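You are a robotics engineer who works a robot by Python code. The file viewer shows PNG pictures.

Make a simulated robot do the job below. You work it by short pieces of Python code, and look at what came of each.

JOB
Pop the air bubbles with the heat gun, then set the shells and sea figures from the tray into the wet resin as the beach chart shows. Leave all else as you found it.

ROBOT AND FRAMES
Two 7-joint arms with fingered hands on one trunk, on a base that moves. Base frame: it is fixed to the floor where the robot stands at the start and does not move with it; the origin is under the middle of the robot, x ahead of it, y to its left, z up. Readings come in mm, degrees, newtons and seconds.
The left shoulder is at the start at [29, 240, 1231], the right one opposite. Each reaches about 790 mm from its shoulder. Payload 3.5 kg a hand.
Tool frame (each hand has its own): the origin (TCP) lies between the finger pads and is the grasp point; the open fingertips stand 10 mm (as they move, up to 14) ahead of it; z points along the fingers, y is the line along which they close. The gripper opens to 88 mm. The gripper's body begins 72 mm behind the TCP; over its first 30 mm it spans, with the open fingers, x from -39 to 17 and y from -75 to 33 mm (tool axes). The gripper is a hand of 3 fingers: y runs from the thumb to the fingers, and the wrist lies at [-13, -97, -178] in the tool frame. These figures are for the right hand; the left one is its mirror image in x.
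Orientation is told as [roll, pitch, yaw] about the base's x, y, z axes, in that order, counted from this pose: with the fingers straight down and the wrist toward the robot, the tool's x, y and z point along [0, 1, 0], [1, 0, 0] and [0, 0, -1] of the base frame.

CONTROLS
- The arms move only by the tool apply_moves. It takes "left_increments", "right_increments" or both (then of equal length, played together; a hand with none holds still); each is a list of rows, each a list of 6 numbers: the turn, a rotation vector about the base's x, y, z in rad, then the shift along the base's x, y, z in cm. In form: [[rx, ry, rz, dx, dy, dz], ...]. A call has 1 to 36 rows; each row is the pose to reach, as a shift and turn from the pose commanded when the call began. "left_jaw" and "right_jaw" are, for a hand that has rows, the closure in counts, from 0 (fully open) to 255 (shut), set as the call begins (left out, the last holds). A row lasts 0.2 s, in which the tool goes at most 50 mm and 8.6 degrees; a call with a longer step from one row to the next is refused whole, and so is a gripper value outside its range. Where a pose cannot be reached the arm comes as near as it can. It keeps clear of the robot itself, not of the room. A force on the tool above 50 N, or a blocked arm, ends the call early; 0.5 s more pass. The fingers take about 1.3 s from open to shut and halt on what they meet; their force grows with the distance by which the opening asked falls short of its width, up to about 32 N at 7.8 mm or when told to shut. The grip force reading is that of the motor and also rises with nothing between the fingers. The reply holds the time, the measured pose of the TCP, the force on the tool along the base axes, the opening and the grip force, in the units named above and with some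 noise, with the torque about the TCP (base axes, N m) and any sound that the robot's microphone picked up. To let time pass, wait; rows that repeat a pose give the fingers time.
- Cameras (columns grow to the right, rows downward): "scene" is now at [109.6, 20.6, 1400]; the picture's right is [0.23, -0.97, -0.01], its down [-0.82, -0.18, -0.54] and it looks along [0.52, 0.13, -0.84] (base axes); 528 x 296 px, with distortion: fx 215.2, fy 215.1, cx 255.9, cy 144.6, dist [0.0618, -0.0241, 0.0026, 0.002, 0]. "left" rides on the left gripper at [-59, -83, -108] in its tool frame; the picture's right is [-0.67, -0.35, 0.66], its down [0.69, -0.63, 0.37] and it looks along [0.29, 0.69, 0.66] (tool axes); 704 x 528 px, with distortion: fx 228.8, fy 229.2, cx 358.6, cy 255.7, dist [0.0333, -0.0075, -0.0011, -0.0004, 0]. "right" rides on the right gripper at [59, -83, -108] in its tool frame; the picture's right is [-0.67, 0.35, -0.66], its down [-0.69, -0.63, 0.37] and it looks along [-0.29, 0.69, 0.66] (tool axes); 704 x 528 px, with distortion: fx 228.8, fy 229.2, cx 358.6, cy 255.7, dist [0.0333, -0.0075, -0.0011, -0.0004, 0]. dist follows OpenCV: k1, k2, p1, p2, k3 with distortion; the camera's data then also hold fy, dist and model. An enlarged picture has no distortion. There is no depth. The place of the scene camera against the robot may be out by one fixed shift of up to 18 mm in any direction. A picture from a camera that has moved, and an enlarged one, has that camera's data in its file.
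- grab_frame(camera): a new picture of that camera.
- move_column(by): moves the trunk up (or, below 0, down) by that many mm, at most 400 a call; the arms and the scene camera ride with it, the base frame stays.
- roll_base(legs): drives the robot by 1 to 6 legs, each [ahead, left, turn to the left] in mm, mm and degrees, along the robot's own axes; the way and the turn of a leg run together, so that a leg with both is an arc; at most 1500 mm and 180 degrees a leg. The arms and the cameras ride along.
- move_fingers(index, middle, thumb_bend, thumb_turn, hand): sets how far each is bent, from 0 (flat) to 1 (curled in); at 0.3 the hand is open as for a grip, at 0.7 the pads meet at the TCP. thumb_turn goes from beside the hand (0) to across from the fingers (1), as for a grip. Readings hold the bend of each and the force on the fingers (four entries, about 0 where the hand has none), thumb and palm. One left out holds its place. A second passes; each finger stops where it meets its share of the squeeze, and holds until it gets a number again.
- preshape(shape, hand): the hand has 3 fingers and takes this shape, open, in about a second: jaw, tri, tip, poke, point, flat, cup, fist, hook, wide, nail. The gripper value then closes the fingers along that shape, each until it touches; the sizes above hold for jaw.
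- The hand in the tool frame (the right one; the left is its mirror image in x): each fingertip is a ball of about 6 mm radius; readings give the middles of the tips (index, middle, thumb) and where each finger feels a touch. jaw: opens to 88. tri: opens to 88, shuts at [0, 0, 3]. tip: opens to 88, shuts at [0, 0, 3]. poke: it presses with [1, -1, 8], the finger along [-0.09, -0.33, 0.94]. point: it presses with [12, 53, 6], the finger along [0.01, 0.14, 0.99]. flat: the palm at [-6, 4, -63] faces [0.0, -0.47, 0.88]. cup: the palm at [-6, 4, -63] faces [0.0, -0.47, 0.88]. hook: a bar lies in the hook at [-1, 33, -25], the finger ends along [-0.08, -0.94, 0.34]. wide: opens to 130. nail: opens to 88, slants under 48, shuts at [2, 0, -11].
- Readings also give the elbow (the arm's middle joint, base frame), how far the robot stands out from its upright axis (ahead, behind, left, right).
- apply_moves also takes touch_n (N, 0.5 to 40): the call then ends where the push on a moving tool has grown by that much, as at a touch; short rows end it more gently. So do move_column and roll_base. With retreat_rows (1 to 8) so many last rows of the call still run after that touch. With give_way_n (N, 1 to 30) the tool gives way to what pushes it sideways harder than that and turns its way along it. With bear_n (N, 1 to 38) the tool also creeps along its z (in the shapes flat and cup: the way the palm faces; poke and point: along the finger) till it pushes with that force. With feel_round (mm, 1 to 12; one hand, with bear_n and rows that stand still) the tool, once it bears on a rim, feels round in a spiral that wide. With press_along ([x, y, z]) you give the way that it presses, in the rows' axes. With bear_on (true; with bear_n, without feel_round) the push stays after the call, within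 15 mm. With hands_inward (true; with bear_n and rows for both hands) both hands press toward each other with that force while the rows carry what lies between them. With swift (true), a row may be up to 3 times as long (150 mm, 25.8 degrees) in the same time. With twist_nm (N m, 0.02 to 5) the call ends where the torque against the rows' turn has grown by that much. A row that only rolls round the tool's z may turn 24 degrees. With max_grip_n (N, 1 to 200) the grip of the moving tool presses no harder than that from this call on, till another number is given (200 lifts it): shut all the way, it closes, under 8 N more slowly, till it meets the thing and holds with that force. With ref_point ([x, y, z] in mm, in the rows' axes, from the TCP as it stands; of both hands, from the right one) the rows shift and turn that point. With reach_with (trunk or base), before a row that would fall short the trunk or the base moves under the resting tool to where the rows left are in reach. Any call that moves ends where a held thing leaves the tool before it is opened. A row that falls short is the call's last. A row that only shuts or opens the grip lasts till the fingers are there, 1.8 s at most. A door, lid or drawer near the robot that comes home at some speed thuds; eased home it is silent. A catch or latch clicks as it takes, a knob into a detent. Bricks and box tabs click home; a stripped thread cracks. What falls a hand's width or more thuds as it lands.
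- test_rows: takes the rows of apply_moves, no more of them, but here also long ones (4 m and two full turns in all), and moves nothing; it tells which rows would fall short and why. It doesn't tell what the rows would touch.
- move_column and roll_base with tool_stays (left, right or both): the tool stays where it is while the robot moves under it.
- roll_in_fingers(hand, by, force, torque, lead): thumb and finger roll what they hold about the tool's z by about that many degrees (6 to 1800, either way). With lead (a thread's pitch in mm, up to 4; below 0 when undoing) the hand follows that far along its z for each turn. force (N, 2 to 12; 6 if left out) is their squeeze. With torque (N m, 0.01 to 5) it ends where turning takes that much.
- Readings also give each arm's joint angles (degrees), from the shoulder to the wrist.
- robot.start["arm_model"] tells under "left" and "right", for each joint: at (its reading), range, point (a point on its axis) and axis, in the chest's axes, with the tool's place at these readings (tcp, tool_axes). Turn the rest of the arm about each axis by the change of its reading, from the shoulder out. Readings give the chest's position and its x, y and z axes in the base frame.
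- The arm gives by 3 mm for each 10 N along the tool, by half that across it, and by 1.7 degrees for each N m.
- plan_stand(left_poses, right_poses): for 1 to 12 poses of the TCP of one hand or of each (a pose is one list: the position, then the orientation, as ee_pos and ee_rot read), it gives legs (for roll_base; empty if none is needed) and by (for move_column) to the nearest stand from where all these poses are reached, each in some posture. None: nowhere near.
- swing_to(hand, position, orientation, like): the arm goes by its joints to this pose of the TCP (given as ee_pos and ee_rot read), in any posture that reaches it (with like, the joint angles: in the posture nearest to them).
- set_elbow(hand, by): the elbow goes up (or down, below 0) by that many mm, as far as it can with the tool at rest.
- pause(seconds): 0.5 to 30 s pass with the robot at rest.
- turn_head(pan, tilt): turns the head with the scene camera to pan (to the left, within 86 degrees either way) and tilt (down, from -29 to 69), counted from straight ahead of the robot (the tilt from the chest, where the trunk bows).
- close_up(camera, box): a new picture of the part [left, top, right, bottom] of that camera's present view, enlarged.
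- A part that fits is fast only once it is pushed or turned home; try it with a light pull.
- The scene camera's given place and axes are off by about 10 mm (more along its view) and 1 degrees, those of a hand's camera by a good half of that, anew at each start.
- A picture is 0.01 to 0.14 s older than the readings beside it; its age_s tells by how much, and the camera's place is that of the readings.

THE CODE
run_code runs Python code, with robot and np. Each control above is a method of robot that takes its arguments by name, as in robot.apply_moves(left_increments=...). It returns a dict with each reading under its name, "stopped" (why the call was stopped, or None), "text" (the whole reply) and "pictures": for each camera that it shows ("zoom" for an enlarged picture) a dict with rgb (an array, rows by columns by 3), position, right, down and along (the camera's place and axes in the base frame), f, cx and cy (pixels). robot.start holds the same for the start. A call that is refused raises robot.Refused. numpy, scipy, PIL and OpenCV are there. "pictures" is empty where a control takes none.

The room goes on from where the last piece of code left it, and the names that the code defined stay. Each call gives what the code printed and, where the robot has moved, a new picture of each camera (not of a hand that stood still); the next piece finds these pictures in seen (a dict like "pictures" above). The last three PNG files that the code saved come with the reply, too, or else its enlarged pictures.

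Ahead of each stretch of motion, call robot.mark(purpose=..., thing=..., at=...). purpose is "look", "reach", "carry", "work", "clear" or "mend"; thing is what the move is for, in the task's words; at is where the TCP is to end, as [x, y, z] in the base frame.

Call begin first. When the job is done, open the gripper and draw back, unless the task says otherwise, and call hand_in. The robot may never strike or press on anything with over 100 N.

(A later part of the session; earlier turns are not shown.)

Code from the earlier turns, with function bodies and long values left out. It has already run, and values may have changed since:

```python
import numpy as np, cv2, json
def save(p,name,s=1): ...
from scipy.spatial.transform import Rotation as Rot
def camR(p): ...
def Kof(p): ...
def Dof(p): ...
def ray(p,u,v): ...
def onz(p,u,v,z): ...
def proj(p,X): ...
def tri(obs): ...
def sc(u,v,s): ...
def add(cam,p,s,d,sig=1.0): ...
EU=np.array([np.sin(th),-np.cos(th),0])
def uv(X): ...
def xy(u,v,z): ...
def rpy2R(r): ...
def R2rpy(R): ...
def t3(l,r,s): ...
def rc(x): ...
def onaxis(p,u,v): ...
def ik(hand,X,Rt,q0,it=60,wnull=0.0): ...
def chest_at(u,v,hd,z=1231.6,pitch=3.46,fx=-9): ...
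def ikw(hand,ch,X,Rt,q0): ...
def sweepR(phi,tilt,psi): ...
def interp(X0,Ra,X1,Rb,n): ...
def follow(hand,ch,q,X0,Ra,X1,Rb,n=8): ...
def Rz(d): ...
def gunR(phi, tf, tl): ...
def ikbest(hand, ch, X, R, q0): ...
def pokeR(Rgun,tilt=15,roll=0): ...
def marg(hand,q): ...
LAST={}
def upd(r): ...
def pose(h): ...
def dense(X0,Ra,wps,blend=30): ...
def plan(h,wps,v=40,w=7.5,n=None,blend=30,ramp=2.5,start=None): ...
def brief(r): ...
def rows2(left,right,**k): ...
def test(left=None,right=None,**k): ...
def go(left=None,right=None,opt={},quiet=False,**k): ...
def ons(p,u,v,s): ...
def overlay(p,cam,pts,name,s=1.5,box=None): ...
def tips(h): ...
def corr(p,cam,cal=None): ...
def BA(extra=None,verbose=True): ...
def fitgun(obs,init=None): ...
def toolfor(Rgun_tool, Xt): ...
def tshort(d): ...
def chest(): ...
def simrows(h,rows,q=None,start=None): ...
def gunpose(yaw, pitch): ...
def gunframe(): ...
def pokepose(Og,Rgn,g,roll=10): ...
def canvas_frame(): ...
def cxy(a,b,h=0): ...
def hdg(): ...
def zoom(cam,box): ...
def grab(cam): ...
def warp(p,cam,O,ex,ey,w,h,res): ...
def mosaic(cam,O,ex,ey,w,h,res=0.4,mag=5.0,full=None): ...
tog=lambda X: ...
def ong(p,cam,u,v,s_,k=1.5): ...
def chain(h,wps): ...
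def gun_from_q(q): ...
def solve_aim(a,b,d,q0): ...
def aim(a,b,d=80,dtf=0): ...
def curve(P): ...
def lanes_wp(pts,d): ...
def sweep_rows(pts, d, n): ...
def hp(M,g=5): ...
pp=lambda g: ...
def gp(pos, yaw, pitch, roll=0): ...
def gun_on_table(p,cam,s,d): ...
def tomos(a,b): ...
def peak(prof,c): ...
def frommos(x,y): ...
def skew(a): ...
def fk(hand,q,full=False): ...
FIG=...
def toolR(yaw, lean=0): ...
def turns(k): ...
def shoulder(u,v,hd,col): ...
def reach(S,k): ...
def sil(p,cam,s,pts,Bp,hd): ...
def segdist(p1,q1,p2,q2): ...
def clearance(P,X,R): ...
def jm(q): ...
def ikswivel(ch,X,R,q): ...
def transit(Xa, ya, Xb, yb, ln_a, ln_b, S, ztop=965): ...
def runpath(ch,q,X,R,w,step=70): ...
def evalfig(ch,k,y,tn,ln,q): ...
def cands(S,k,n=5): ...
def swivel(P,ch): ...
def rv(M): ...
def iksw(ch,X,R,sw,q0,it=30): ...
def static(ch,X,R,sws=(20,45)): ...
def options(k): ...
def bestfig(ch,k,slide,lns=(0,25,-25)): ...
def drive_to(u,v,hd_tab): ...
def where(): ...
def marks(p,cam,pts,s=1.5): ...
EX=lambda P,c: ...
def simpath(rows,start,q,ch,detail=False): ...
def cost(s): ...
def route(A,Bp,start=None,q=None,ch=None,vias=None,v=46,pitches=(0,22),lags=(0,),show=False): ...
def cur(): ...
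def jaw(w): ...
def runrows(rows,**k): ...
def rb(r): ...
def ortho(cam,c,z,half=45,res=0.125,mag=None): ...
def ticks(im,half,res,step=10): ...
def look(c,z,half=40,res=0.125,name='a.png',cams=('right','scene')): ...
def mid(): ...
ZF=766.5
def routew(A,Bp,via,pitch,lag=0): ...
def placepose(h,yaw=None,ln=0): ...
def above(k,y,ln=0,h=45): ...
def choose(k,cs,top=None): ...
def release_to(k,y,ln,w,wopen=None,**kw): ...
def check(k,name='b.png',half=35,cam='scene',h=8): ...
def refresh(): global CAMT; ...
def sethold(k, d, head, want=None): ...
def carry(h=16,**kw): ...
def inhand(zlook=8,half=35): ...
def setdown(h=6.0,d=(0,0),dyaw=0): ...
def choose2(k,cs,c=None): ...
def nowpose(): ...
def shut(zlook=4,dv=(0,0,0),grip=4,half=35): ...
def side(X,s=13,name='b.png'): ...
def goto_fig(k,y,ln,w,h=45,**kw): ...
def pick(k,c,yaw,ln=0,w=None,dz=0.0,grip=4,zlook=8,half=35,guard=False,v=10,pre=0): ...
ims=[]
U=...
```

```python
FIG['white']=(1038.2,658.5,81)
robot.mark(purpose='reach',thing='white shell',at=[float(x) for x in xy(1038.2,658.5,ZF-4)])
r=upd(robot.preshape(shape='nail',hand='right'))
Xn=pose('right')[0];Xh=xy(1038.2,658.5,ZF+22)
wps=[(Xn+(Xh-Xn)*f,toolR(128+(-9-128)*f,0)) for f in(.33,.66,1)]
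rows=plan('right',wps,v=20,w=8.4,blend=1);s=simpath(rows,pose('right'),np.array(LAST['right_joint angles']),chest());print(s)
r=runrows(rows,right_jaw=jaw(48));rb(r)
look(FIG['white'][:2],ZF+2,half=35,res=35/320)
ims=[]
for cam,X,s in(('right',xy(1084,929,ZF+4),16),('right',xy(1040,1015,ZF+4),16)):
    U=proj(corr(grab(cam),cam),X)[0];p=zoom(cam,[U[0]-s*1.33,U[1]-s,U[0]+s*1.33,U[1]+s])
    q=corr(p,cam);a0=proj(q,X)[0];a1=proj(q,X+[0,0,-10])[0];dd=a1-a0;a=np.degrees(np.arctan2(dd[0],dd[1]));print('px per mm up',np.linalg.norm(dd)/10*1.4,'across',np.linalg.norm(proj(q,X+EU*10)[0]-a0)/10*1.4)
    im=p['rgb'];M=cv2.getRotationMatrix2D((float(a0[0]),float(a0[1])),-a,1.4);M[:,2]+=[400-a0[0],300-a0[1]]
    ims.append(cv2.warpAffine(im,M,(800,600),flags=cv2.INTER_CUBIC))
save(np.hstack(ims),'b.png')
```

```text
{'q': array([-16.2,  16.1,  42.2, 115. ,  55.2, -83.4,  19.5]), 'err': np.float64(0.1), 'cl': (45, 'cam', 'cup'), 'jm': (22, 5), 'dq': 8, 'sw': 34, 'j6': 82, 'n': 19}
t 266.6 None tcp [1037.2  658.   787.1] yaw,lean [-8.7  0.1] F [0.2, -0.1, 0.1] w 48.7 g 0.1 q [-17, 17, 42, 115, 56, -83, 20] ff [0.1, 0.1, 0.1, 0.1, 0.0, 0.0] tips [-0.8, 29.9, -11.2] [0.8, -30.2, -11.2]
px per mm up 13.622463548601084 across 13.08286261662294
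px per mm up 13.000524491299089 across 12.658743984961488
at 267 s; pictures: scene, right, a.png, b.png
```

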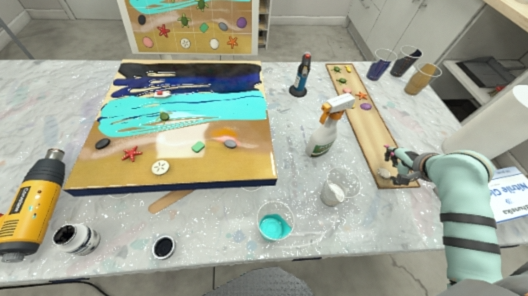

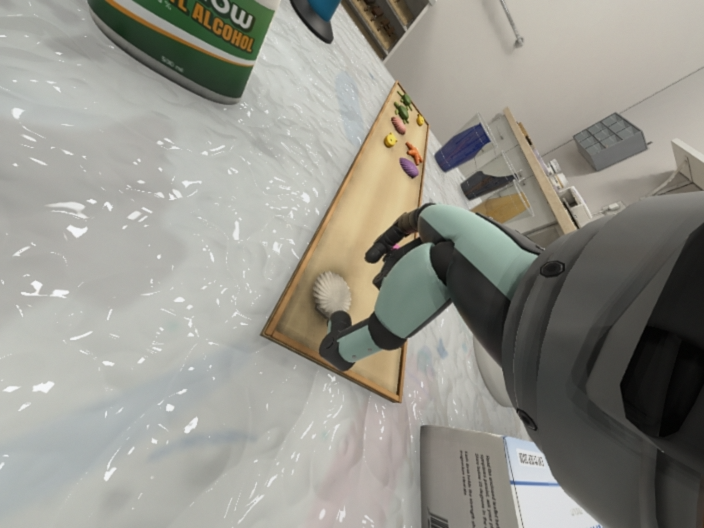

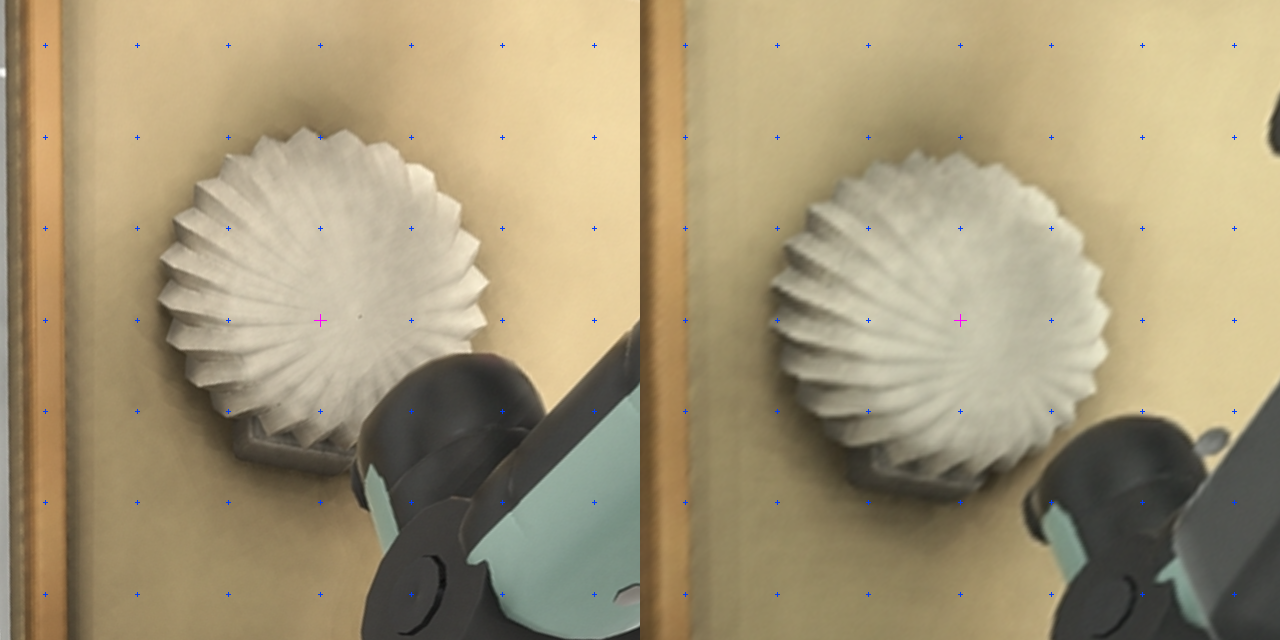

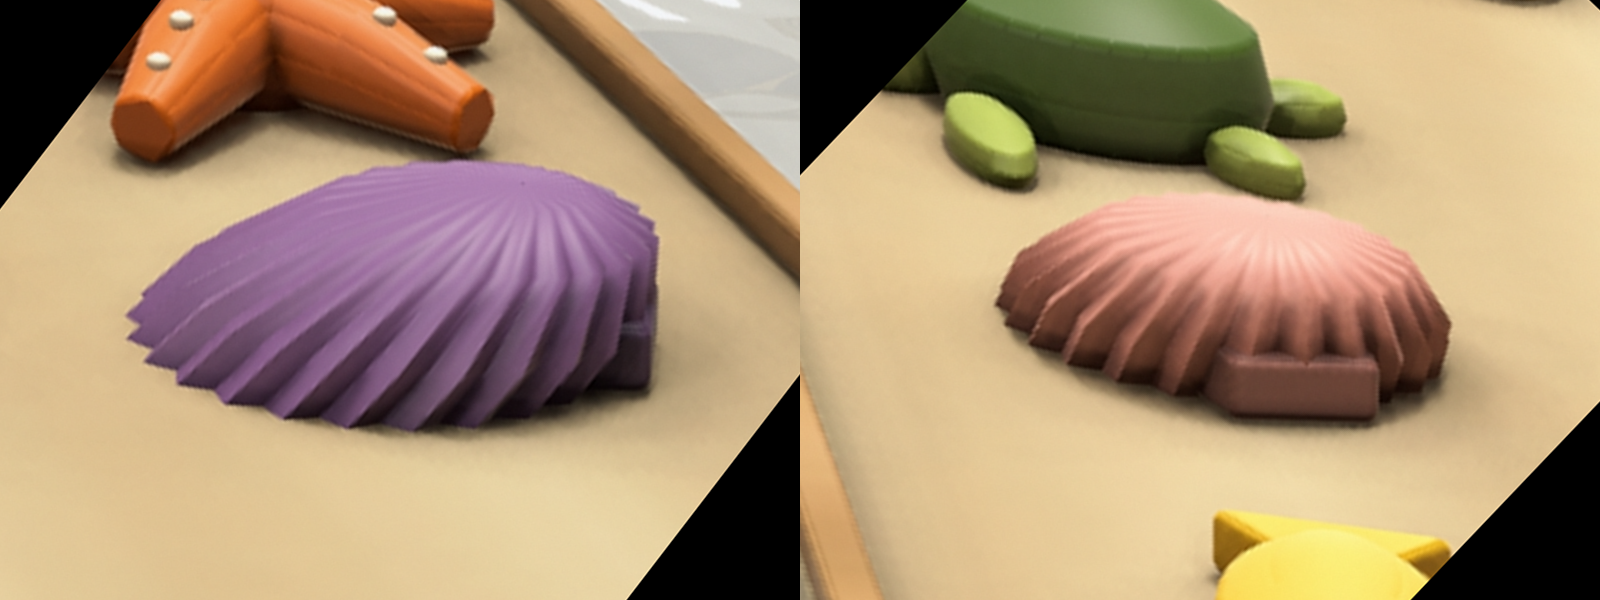

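```python
Rt=toolR(49,0);Xk=xy(1039.7,658.4,ZF+6.3)-Rt@np.array([0,-.5,3.])
robot.mark(purpose='reach',thing='white shell',at=[float(x) for x in Xk])
r=upd(robot.preshape(shape='tip',hand='right'))
r=go(right=[(Xk+[0,0,15],toolR(35,0)),(Xk+[0,0,9],Rt)],v=8,w=8,blend=3,opt=dict(right_jaw=jaw(40)),quiet=True);rb(r)
look((1038.3,659.6),ZF+4,half=35,res=35/320);print(uv(Xk))
```

```text
t 270.1 None tcp [1040.1  659.2  784.4] yaw,lean [49.   0.1] F [0.1, -0.7, 0.7] w 39.8 g 0.0 q [-18, 37, 38, 94, 104, -92, -36] ff [0.1, 0.0, 0.0, 0.0, 0.0, 0.0] tips [0.3, 25.3, 3.3] [0.7, -26.7, 3.1]
[1039.3  658.7  775.8]
at 270 s; pictures: scene, right, a.png
```

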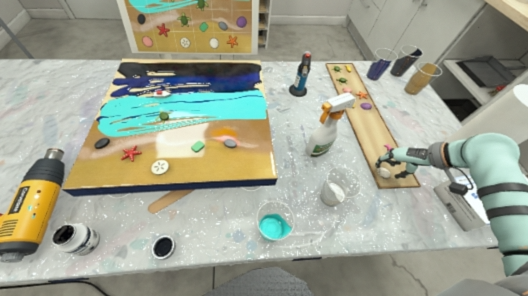

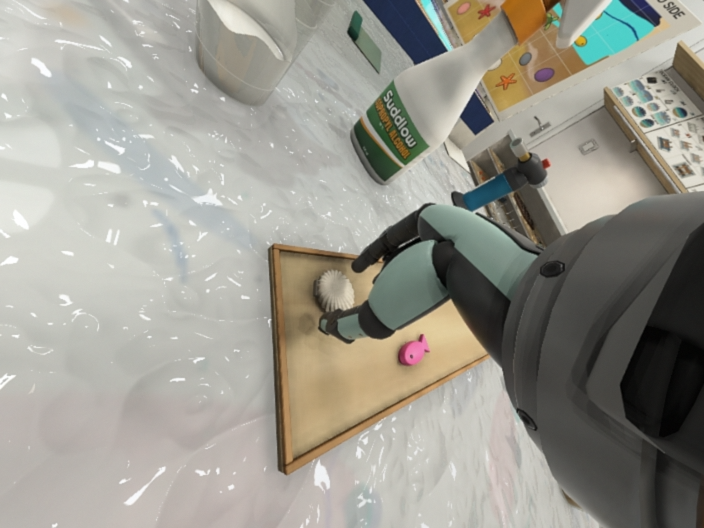

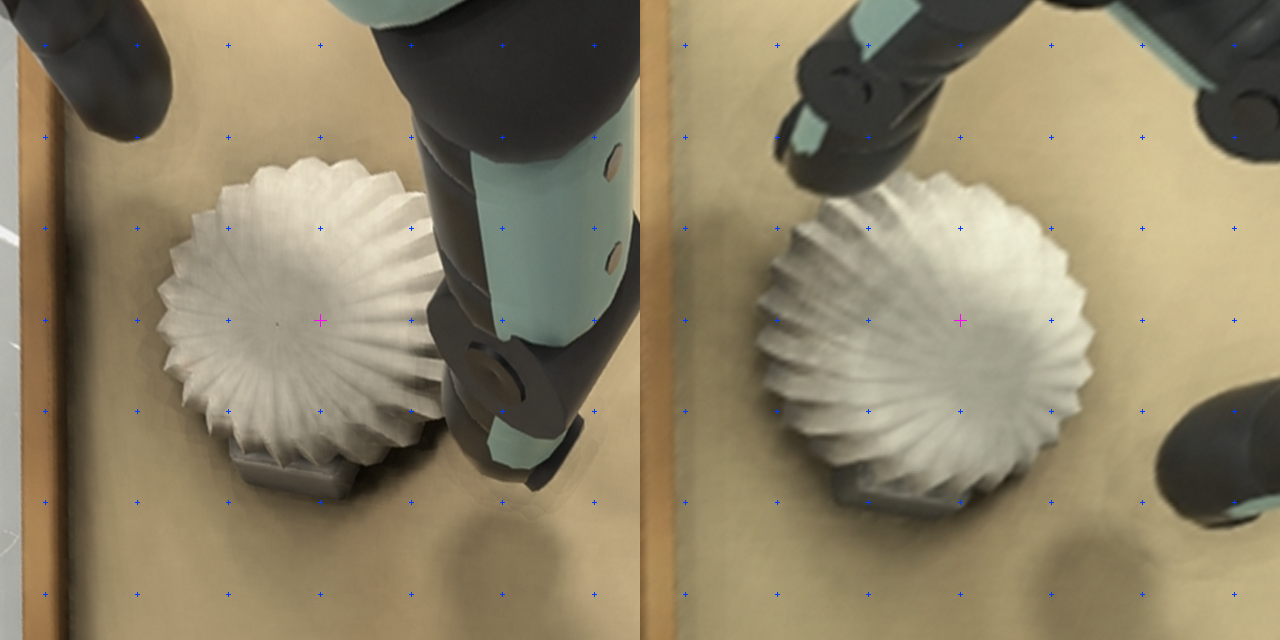

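```python
d=xy(-0.9,-0.4,0)/10
r=upd(robot.apply_moves(right_increments=[[0,0,0,float(d[0]),float(d[1]),z] for z in(-.3,-.6,-.8,-.9,-.9)],bear_n=3));rb(r)
r=upd(robot.apply_moves(right_increments=[[0.]*6]*2,right_jaw=255,max_grip_n=2.5,bear_n=3));rb(r)
X,R=pose('right');look(uv(X+R@np.array([0,-0.3,3.0]))[:2],ZF+4,half=35,res=35/320)
def handzoom(s=42,name=None):
    X,R=pose('right');U=proj(corr(grab('right'),'right'),X+R@np.array([0,0,5.]))[0]
    im=zoom('right',[round(U[0])-s*1.33,round(U[1])-s,round(U[0])+s*1.33,round(U[1])+s])['rgb']
    if name: save(im,name,1)
    return im
h0=handzoom()
```

```text
t 271.4 None tcp [1038.5  658.9  775.8] yaw,lean [48.9  0.2] F [0.5, -0.3, 5.4] w 39.9 g 0.0 q [-18, 36, 37, 93, 103, -91, -37] ff [4.2, 0.0, 0.0, 0.0, 1.3, 0.1] tips [0.3, 25.3, 3.3] [0.7, -26.7, 3.1] right_touch: [[2.3, 27.9, 10.3], -, [2.7, -29.7, 10.5]]
t 272.4 None tcp [1036.9  658.4  776.3] yaw,lean [49.   0.2] F [0.2, 0.8, 3.4] w 29.8 g 2.4 q [-18, 36, 37, 93, 103, -91, -37] ff [4.5, 0.0, 0.1, 0.0, 1.7, 0.0] tips [-0.2, 21.1, 2.8] [0.0, -21.3, 1.7] right_touch: [[2.2, 21.6, 9.4], -, [0.9, -16.6, 5.2]]
at 272 s; pictures: scene, right, a.png
```

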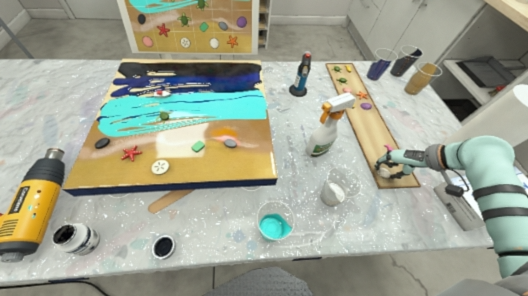

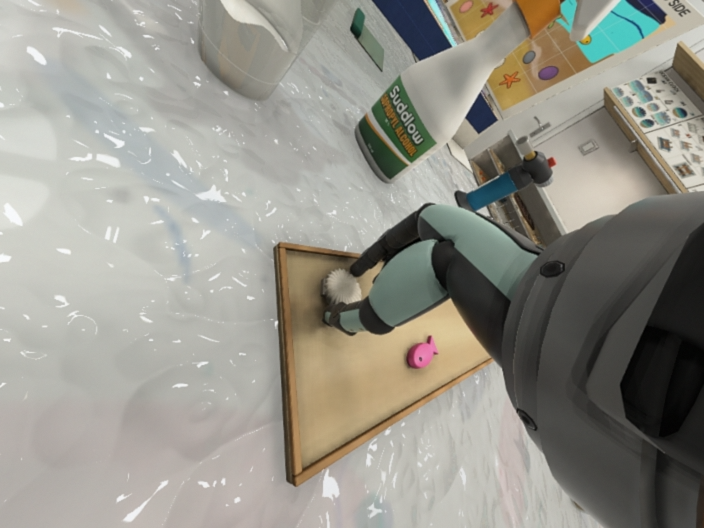

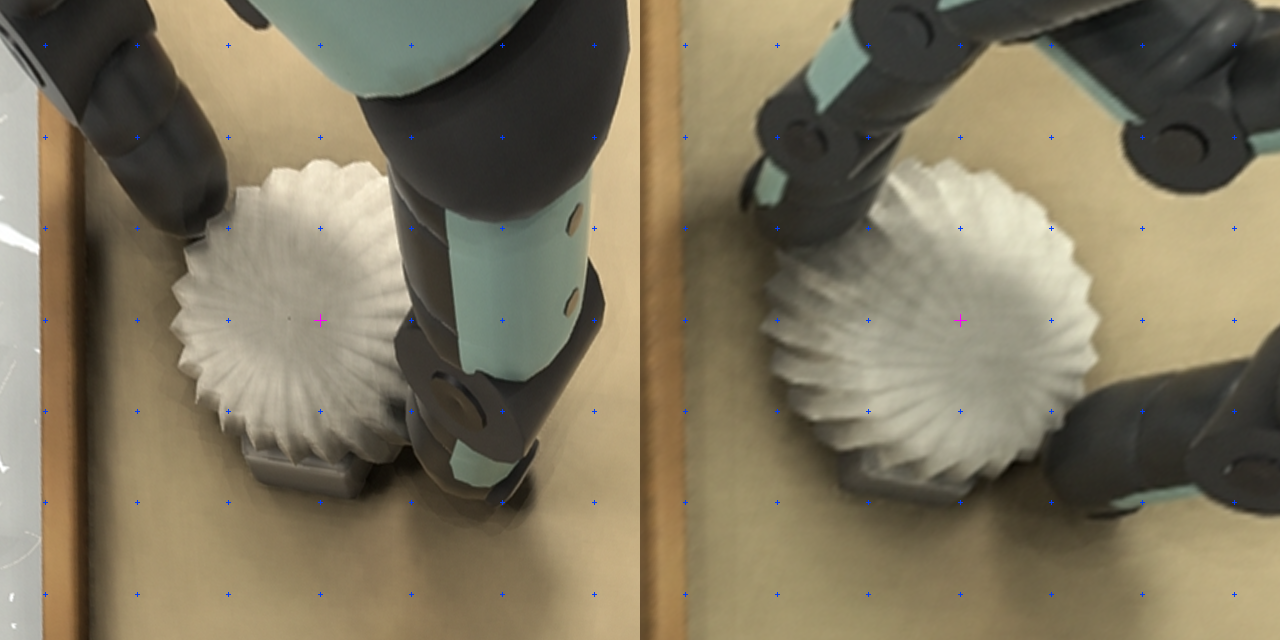

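```python
sethold('white',(0.6,2.0),81,want=56)
robot.mark(purpose='carry',thing='white shell',at=[float(x) for x in placepose(5.5)[0]])
r=upd(robot.apply_moves(right_increments=[[0,0,0,0,0,z] for z in(.2,.5,.8)]));rb(r)
h1=handzoom()
if not r['stopped']:
    r=upd(robot.pause(seconds=1.0));rb(r)
h2=handzoom()
save(np.hstack([h0,h1,h2]),'b.png')
```

```text
{'k': 'white', 'off': array([-1.9,  0.6,  9.8]), 'yaw': np.float64(56.400000000000006), 'ln': np.float64(0.2)}
t 273.9 stopped in row 3 (right hand): the held thing left the tool; the commanded pose is now the measured one tcp [1039.1  659.7  783.6] yaw,lean [48.9  0.2] F [0.5, -0.2, 0.9] w 11.6 g 2.4 q [-18, 37, 38, 94, 104, -91, -36] ff [1.2, 0.0, 0.0, 0.0, 1.0, 0.1] tips [0.2, 14.0, 4.5] [-0.1, -14.0, 2.7] right_touch: [[1.6, 13.2, 9.0], -, [0.6, -11.1, 8.3]]
at 274 s; pictures: scene, right
```

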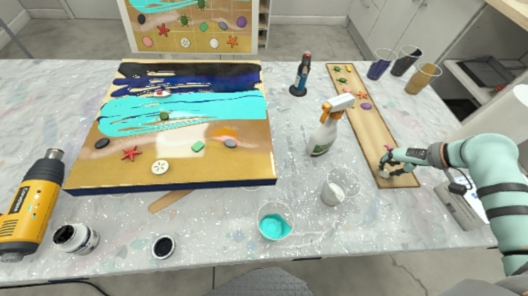

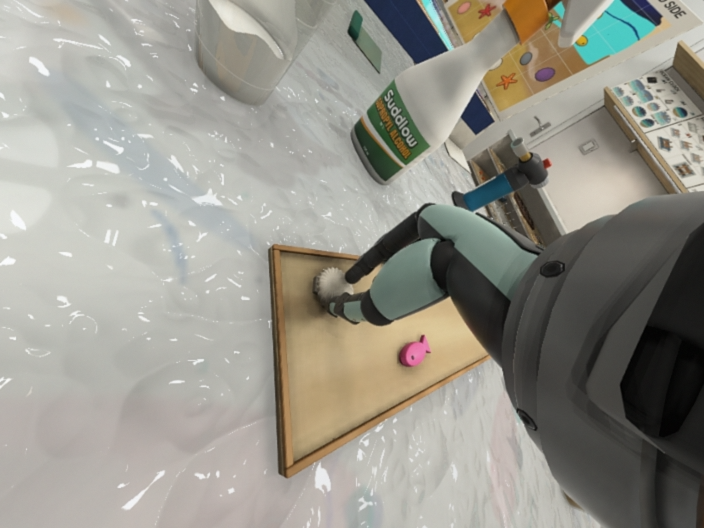

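```python
choose2('white',[(81,7,0),(81,7,8),(81,7,-8),(-99,7,0)],c=(1050,670))
look((1038,660),ZF+4,half=35,res=35/320)
```

```text
(81, 88, 0) 16 in {'err': 0.2, 'cl': (32, 'cam', 'box'), 'jm': (41, 5), 'dq': 5, 'sw': 56, 'j6': 92, 'n': 7} [  -8.   48.   30.   75.  122. -111.  -59.] 
      out {'err': 0.1, 'cl': (44, 'cam', 'box'), 'jm': (17, 5), 'dq': 9, 'sw': 52, 'j6': 89, 'n': 20}
(81, 88, 8) 25 in {'err': 0.1, 'cl': (22, 'cam', 'box'), 'jm': (46, 5), 'dq': 6, 'sw': 53, 'j6': 92, 'n': 7} [ -12.   43.   35.   81.  117. -106.  -65.] 
      out {'err': 0.1, 'cl': (33, 'cam', 'box'), 'jm': (21, 4), 'dq': 10, 'sw': 49, 'j6': 91, 'n': 21}
(81, 88, -8) 16 in {'err': 0.3, 'cl': (54, 'fore', 'towel'), 'jm': (36, 5), 'dq': 7, 'sw': 59, 'j6': 93, 'n': 7} [  -4.   52.   24.   67.  127. -117.  -53.] 
      out {'err': 0.1, 'cl': (42, 'upper', 'cup'), 'jm': (9, 5), 'dq': 10, 'sw': 49, 'j6': 92, 'n': 20}
(-99, -92, 0) 404 in {'err': 0.2, 'cl': (-7, 'fore', 'cup'), 'jm': (22, 2), 'dq': 9, 'sw': -12, 'j6': 78, 'n': 22} [  19.   -1.   54.  104.   -6. -115.   98.] 
      out {'err': 97.9, 'cl': (-2, 'fore', 'cup'), 'jm': (3, 2), 'dq': 17, 'sw': -15, 'j6': 117, 'n': 21}
at 274 s; pictures: a.png
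```

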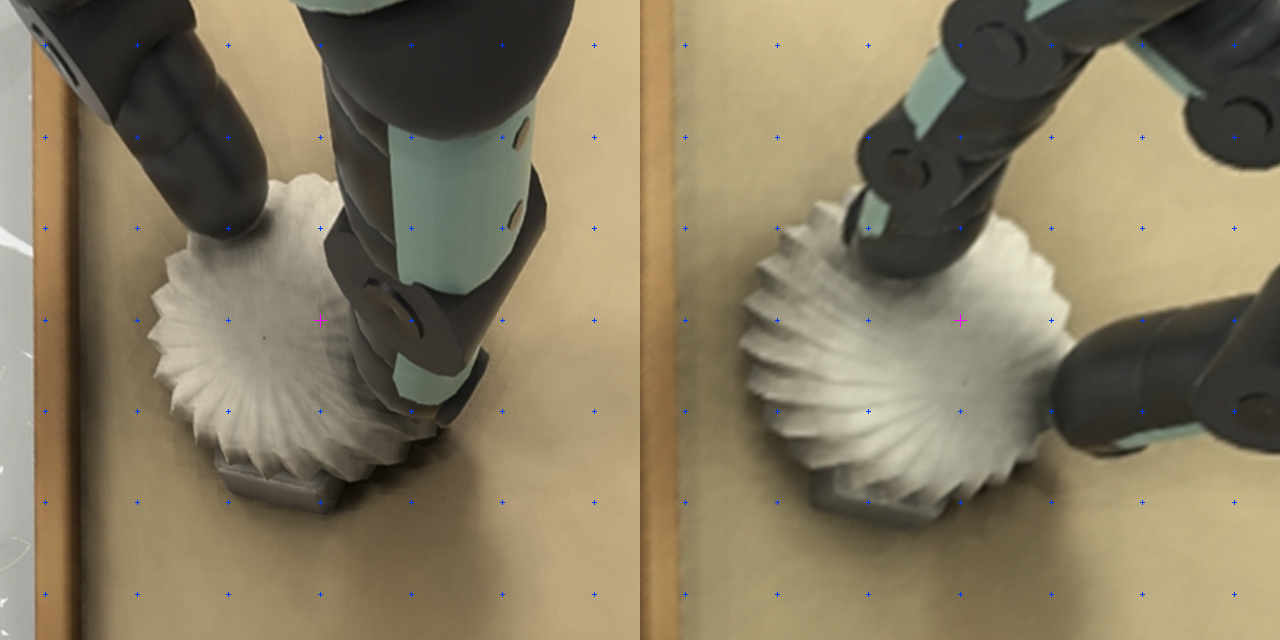

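```python
d=xy(14,12,0)/10;Xn=pose('right')[0]
robot.mark(purpose='mend',thing='white shell',at=[float(x) for x in Xn+d*10])
r=upd(robot.apply_moves(right_increments=[[0,0,0,float(d[0]*f),float(d[1]*f),-.12] for f in(0,.15,.45,.8,1)],bear_n=3));rb(r)
look((1050,671),ZF+4,half=35,res=35/320)
```

```text
t 275.5 stopped in row 5 (right hand): the held thing left the tool; the commanded pose is now the measured one tcp [1051.   669.3  782.5] yaw,lean [48.9  0.2] F [0.3, -0.1, 0.0] w 0.0 g 2.9 q [-16, 39, 38, 90, 105, -92, -38] ff [0.0, 0.0, 0.1, 0.0, 0.0, 0.1] tips [0.6, 5.2, 3.9] [0.2, -6.0, 3.1]
at 276 s; pictures: scene, right, a.png
```

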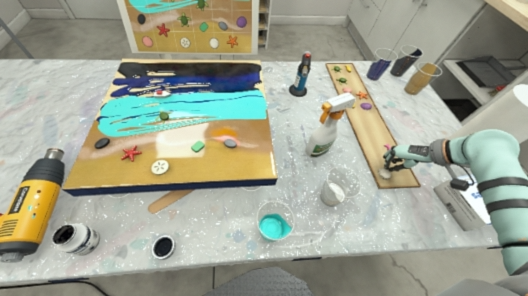

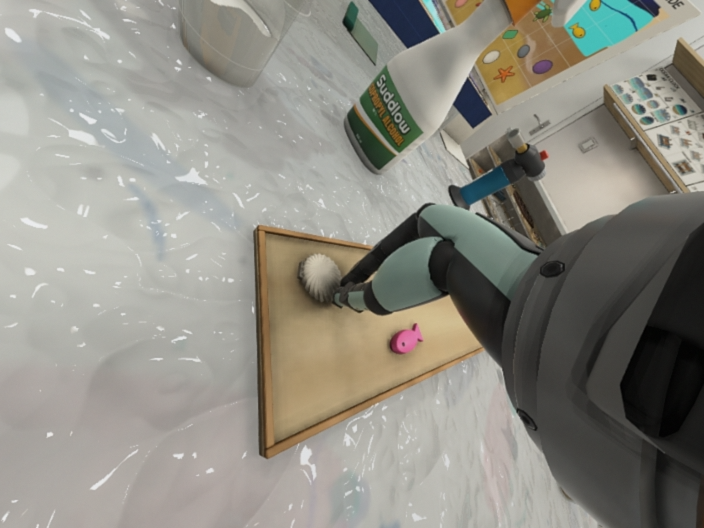

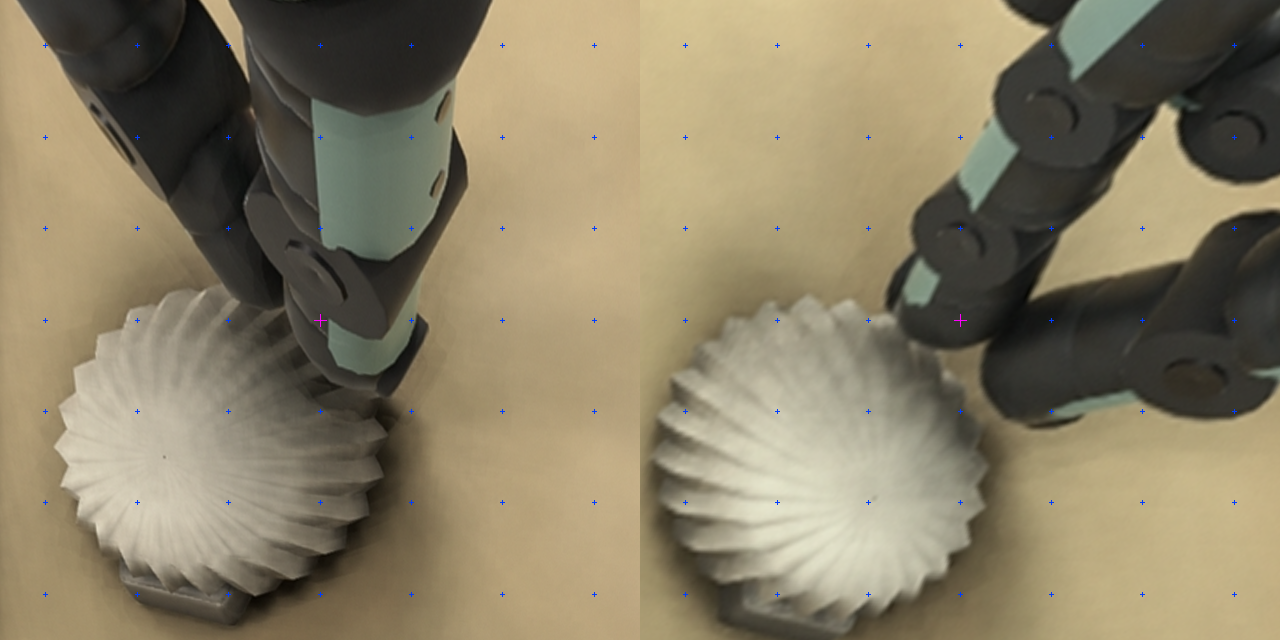

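```python
def RP(yaw,pitch=-2.0,ln=0): return toolR(yaw,ln)@Rot.from_euler('x',pitch,degrees=True).as_matrix()
Rt=RP(47);Xk=xy(1039.2,656.6,ZF+6.5)-Rt@np.array([0,-.5,3.]);Xn,Rn=pose('right')
robot.mark(purpose='mend',thing='white shell',at=[float(x) for x in Xk])
r=go(right=[(Xn+[0,0,7],Rn),(Xk+[0,0,13],Rt),(Xk+[0,0,2],Rt)],v=7,w=8,blend=4,opt=dict(right_jaw=jaw(40)),quiet=True);rb(r)
look((1037.8,657.8),ZF+4,half=35,res=35/320);print(uv(Xk))
```

```text
t 277.4 None tcp [1038.8  657.4  776.5] yaw,lean [47.1 -0.3] F [-0.8, -0.3, 2.3] w 37.8 g 0.0 q [-19, 36, 38, 93, 105, -89, -38] ff [0.0, 0.0, 0.1, 0.1, 0.8, 0.1] tips [-0.2, 26.3, 4.2] [-0.1, -27.2, 3.0] right_touch: [-, -, [3.3, -30.4, 10.2]]
[1038.9  656.9  776. ]
at 277 s; pictures: scene, right, a.png
```

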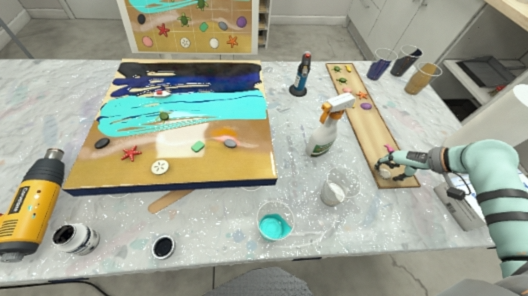

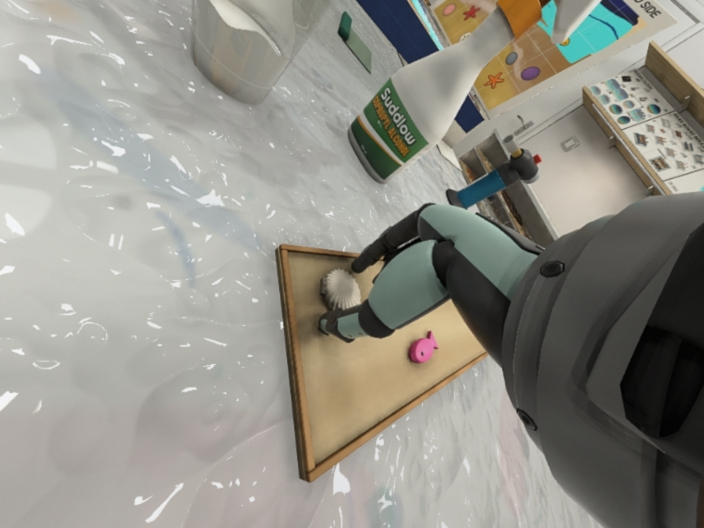

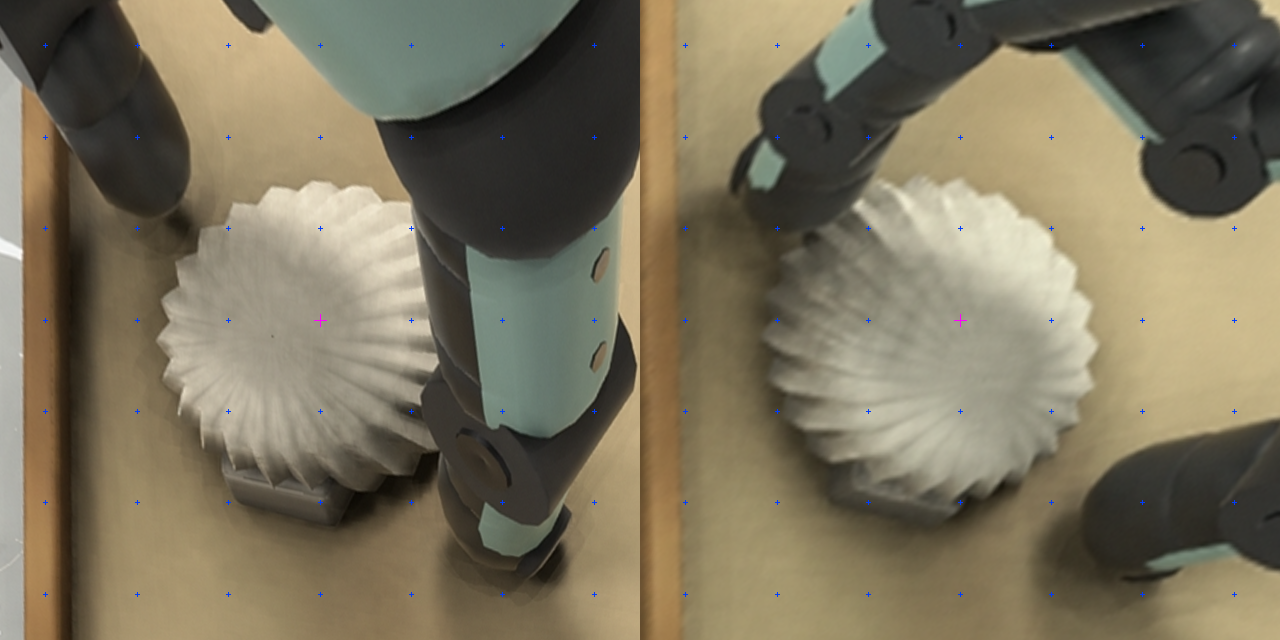

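```python
d=xy(-1.0,-1.1,0)/10
r=upd(robot.apply_moves(right_increments=[[0,0,0,float(d[0]),float(d[1]),-.05]]*2,right_jaw=255,max_grip_n=2));rb(r)
h0=handzoom()
d=xy(19,13,0)/10
r=upd(robot.apply_moves(right_increments=[[0,0,0,float(d[0]*f),float(d[1]*f),0] for f in(.12,.4,.75,1)]));rb(r)
X,R=pose('right');look(uv(X+R@np.array([0,-0.3,3.0]))[:2],ZF+4,half=35,res=35/320)
```

```text
t 278.2 None tcp [1039.1  654.8  778.6] yaw,lean [47.1 -0.3] F [-0.5, 0.1, 0.1] w 25.1 g 2.1 q [-19, 36, 38, 94, 105, -89, -38] ff [1.5, 0.1, 0.0, 0.0, 1.3, 0.1] tips [0.1, 18.7, 3.4] [0.4, -20.8, 2.3] right_touch: [[-0.3, 15.7, 7.0], -, [0.5, -16.2, 6.0]]
t 279.5 None tcp [1057.1  669.2  778.4] yaw,lean [47.2 -0.3] F [-0.8, -0.3, 0.9] w 25.5 g 2.0 q [-17, 38, 39, 88, 106, -90, -40] ff [1.3, 0.0, 0.0, 0.0, 1.2, 0.1] tips [-0.2, 18.6, 2.7] [0.1, -19.9, 2.8] right_touch: [[0.5, 16.1, 7.6], -, [0.2, -15.6, 5.1]]
at 279 s; pictures: scene, right, a.png
```

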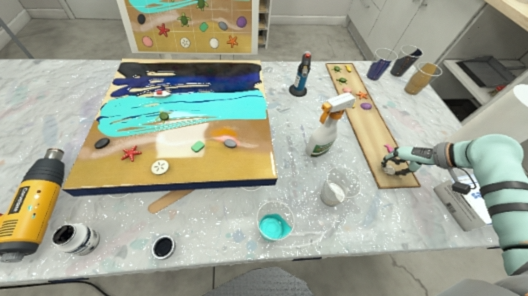

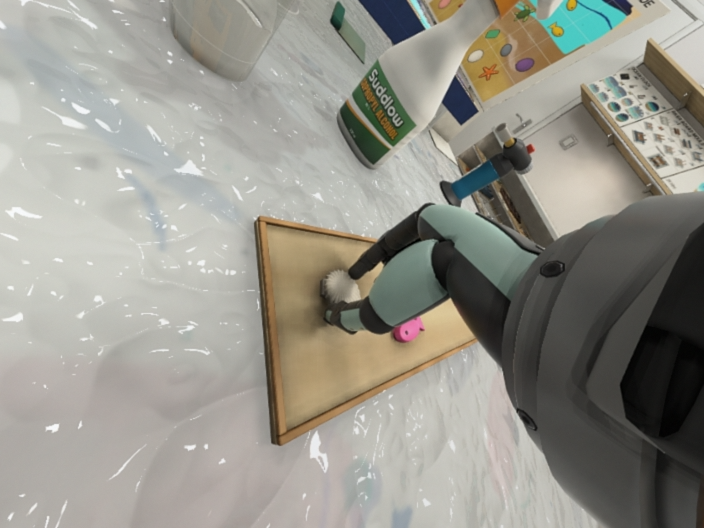

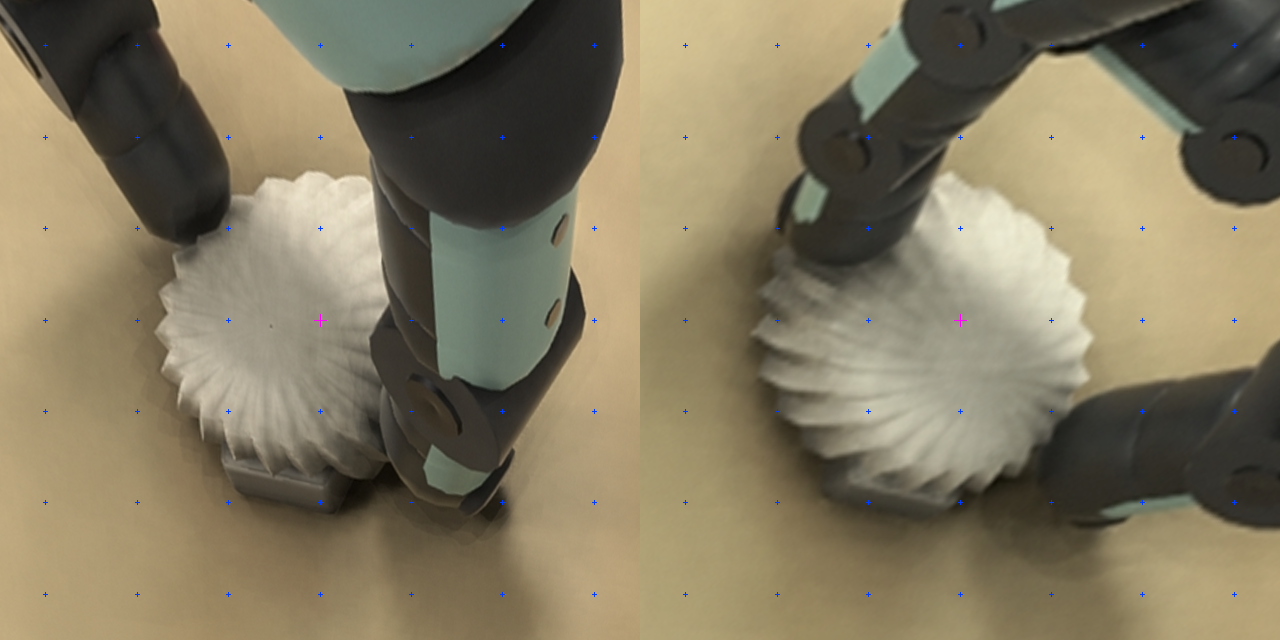

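```python
Rt=RP(80,-0.7);Xk=xy(1056.0,668.6,ZF+6.8)-Rt@np.array([0,-.5,3.]);Xn,Rn=pose('right')
robot.mark(purpose='reach',thing='white shell',at=[float(x) for x in Xk])
rows=plan('right',[(Xk+[0,0,2.5],Rt),(Xk+[0,0,.5],Rt)],v=3,w=8,blend=1,ramp=2)
rows=[[0.]*6]+rows
r=runrows(rows,right_jaw=jaw(41));rb(r)
look((1056,668.6),ZF+4,half=35,res=35/320);print(uv(Xk))
```

```text
t 282.5 None tcp [1055.8  668.4  776.7] yaw,lean [79.7 -0.1] F [0.1, -0.3, 1.7] w 39.7 g 0.1 q [-9, 48, 31, 74, 123, -112, -59] ff [0.0, 0.0, 0.0, 0.0, 1.8, 0.0] tips [-0.5, 27.0, 4.5] [0.3, -27.0, 2.3] right_touch: [-, -, [3.5, -31.8, 9.8]]
[1055.5  668.7  776.3]
at 283 s; pictures: scene, right, a.png
```

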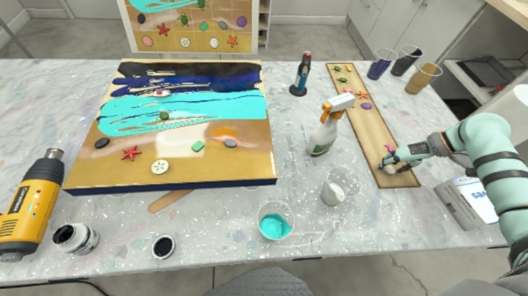

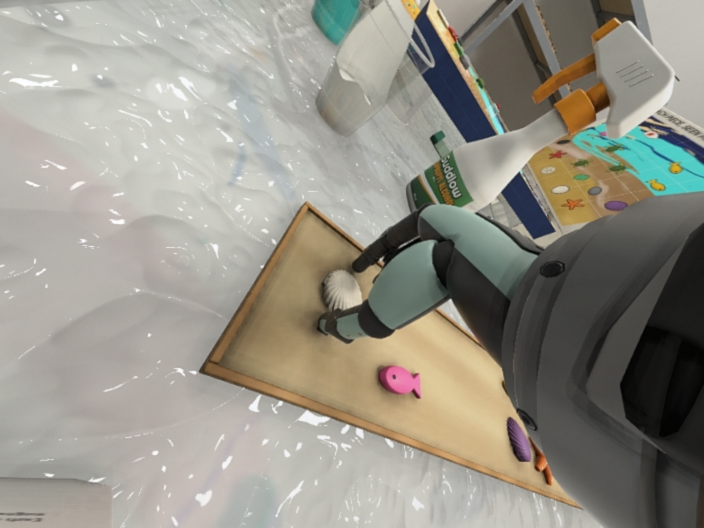

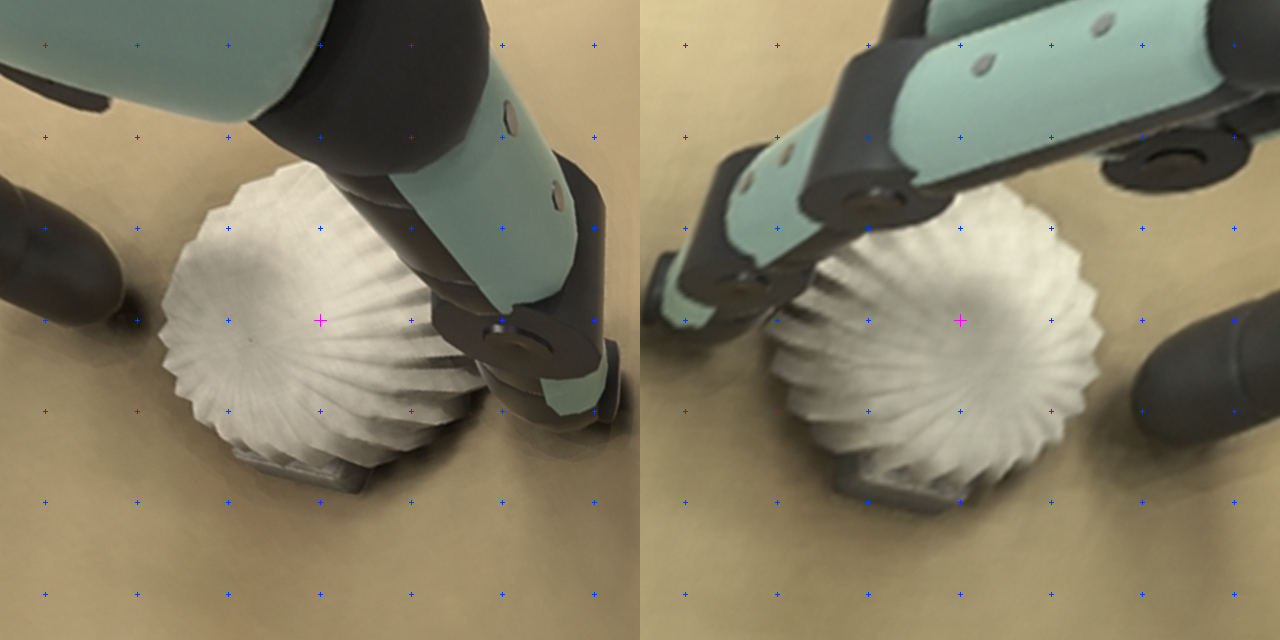

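```python
r=upd(robot.apply_moves(right_increments=[[0.]*6]*2,right_jaw=255,max_grip_n=2.5));rb(r)
r=upd(robot.apply_moves(right_increments=[[0,0,0,0,0,-.1],[0,0,0,0,0,-.2],[0,0,0,0,0,-.2]]));rb(r)
h0=handzoom()
X,R=pose('right');look(uv(X+R@np.array([0,-0.3,3.0]))[:2],ZF+4,half=35,res=35/320)
```

```text
t 283.4 None tcp [1055.7  668.6  776.9] yaw,lean [79.7 -0.2] F [0.0, 0.6, 2.7] w 24.9 g 2.8 q [-9, 48, 31, 74, 123, -111, -59] ff [2.9, 0.1, 0.0, 0.0, 1.9, 0.0] tips [-0.3, 17.8, 3.8] [-0.6, -22.5, 3.5] right_touch: [[0.2, 15.3, 7.0], -, [0.7, -19.9, 6.6]]
t 284.5 None tcp [1055.6  668.7  776.3] yaw,lean [79.7 -0. ] F [-0.3, -0.6, 5.9] w 27.4 g 2.5 q [-9, 48, 31, 74, 123, -111, -59] ff [3.6, 0.0, 0.0, 0.0, 5.6, 0.1] tips [-0.5, 16.7, 3.3] [0.4, -22.9, 2.5] right_touch: [[-0.3, 14.4, 5.5], -, [1.3, -23.5, 8.0]]
at 284 s; pictures: scene, right, a.png
```

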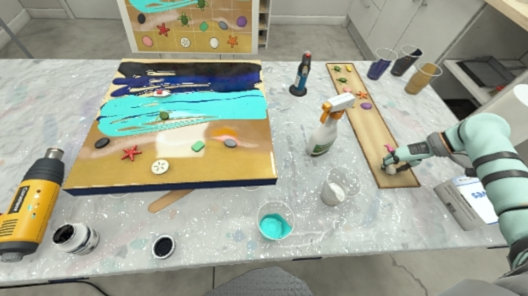

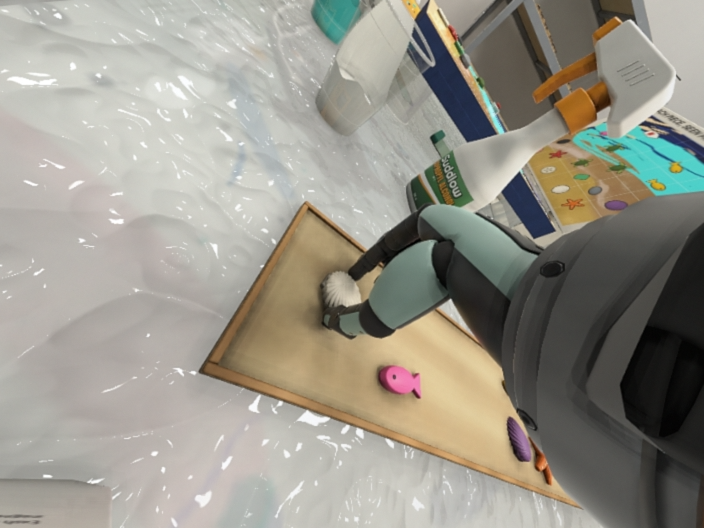

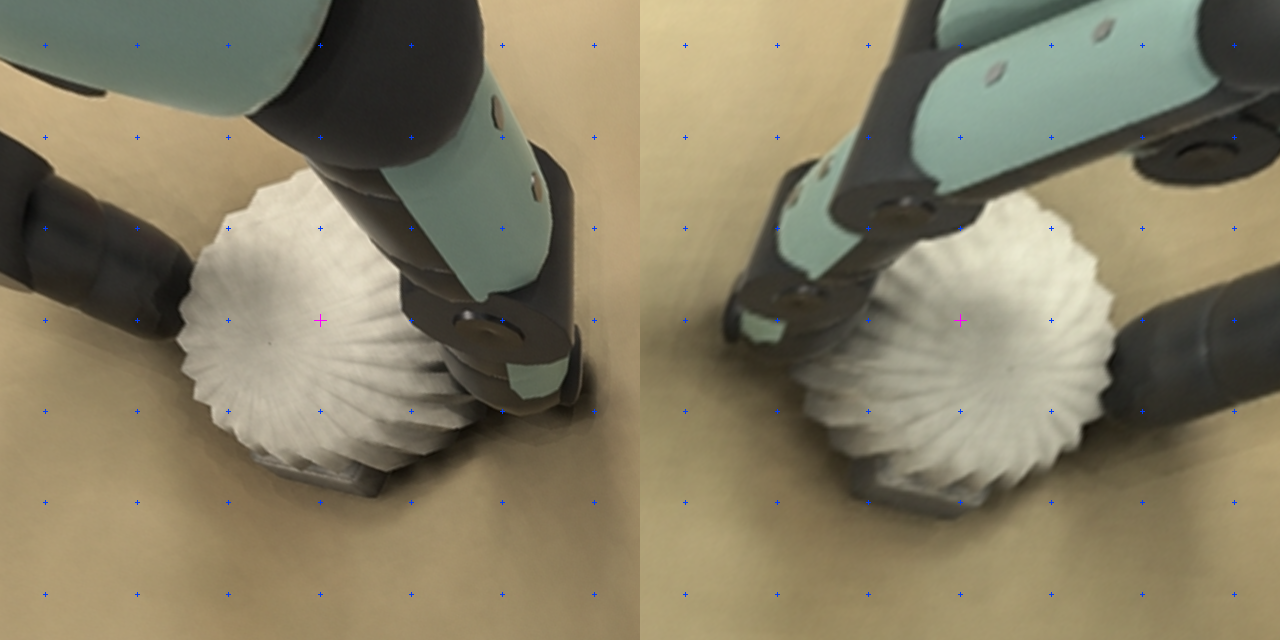

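```python
X,R=pose('right');rv=R[:,0]*np.radians(1.6);ref=R@np.array([0,-24,8.]);sh=(ref-Rot.from_rotvec(rv).as_matrix()@ref)/10
row=[*map(float,rv),*map(float,sh)]
r=upd(robot.apply_moves(right_increments=[row]*2));rb(r)
h0=handzoom()
sethold('white',(1.3,0.3),76.5,want=90)
robot.mark(purpose='carry',thing='white shell',at=[float(x) for x in placepose(5.5)[0]])
r=upd(robot.apply_moves(right_increments=[[0,0,0,0,0,z] for z in(.25,.55,.9)]));rb(r)
h1=handzoom()
if not r['stopped']:
    r=upd(robot.pause(seconds=1.0));rb(r)
h2=handzoom()
save(np.hstack([h0,h1,h2]),'b.png',1)
```

```text
t 284.9 None tcp [1055.2  668.6  776.7] yaw,lean [79.7  0.2] F [-0.5, 0.4, 6.9] w 27.4 g 2.4 q [-9, 48, 31, 75, 121, -111, -58] ff [7.6, 0.2, 0.0, 0.0, 2.1, 0.0] tips [-0.5, 16.7, 3.3] [0.3, -22.3, 2.2] right_touch: [[2.0, 16.4, 9.4], -, [-1.1, -19.1, 5.3]]
{'k': 'white', 'off': array([-0.5, -1.4, 10.2]), 'yaw': np.float64(91.6), 'ln': np.float64(0.20001492706066154)}
t 286.3 stopped in row 3 (right hand): the held thing left the tool; the commanded pose is now the measured one tcp [1054.2  669.   782.8] yaw,lean [79.7  0.3] F [-0.6, 0.1, 1.0] w 13.4 g 2.6 q [-10, 48, 31, 77, 122, -110, -57] ff [1.9, 0.0, 0.0, 0.0, 1.8, 0.0] tips [1.2, 11.1, 4.7] [-0.3, -17.1, 1.7] right_touch: [[0.6, 7.9, 6.6], -, [-0.4, -18.0, 9.3]]
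at 286 s; pictures: scene, right
```

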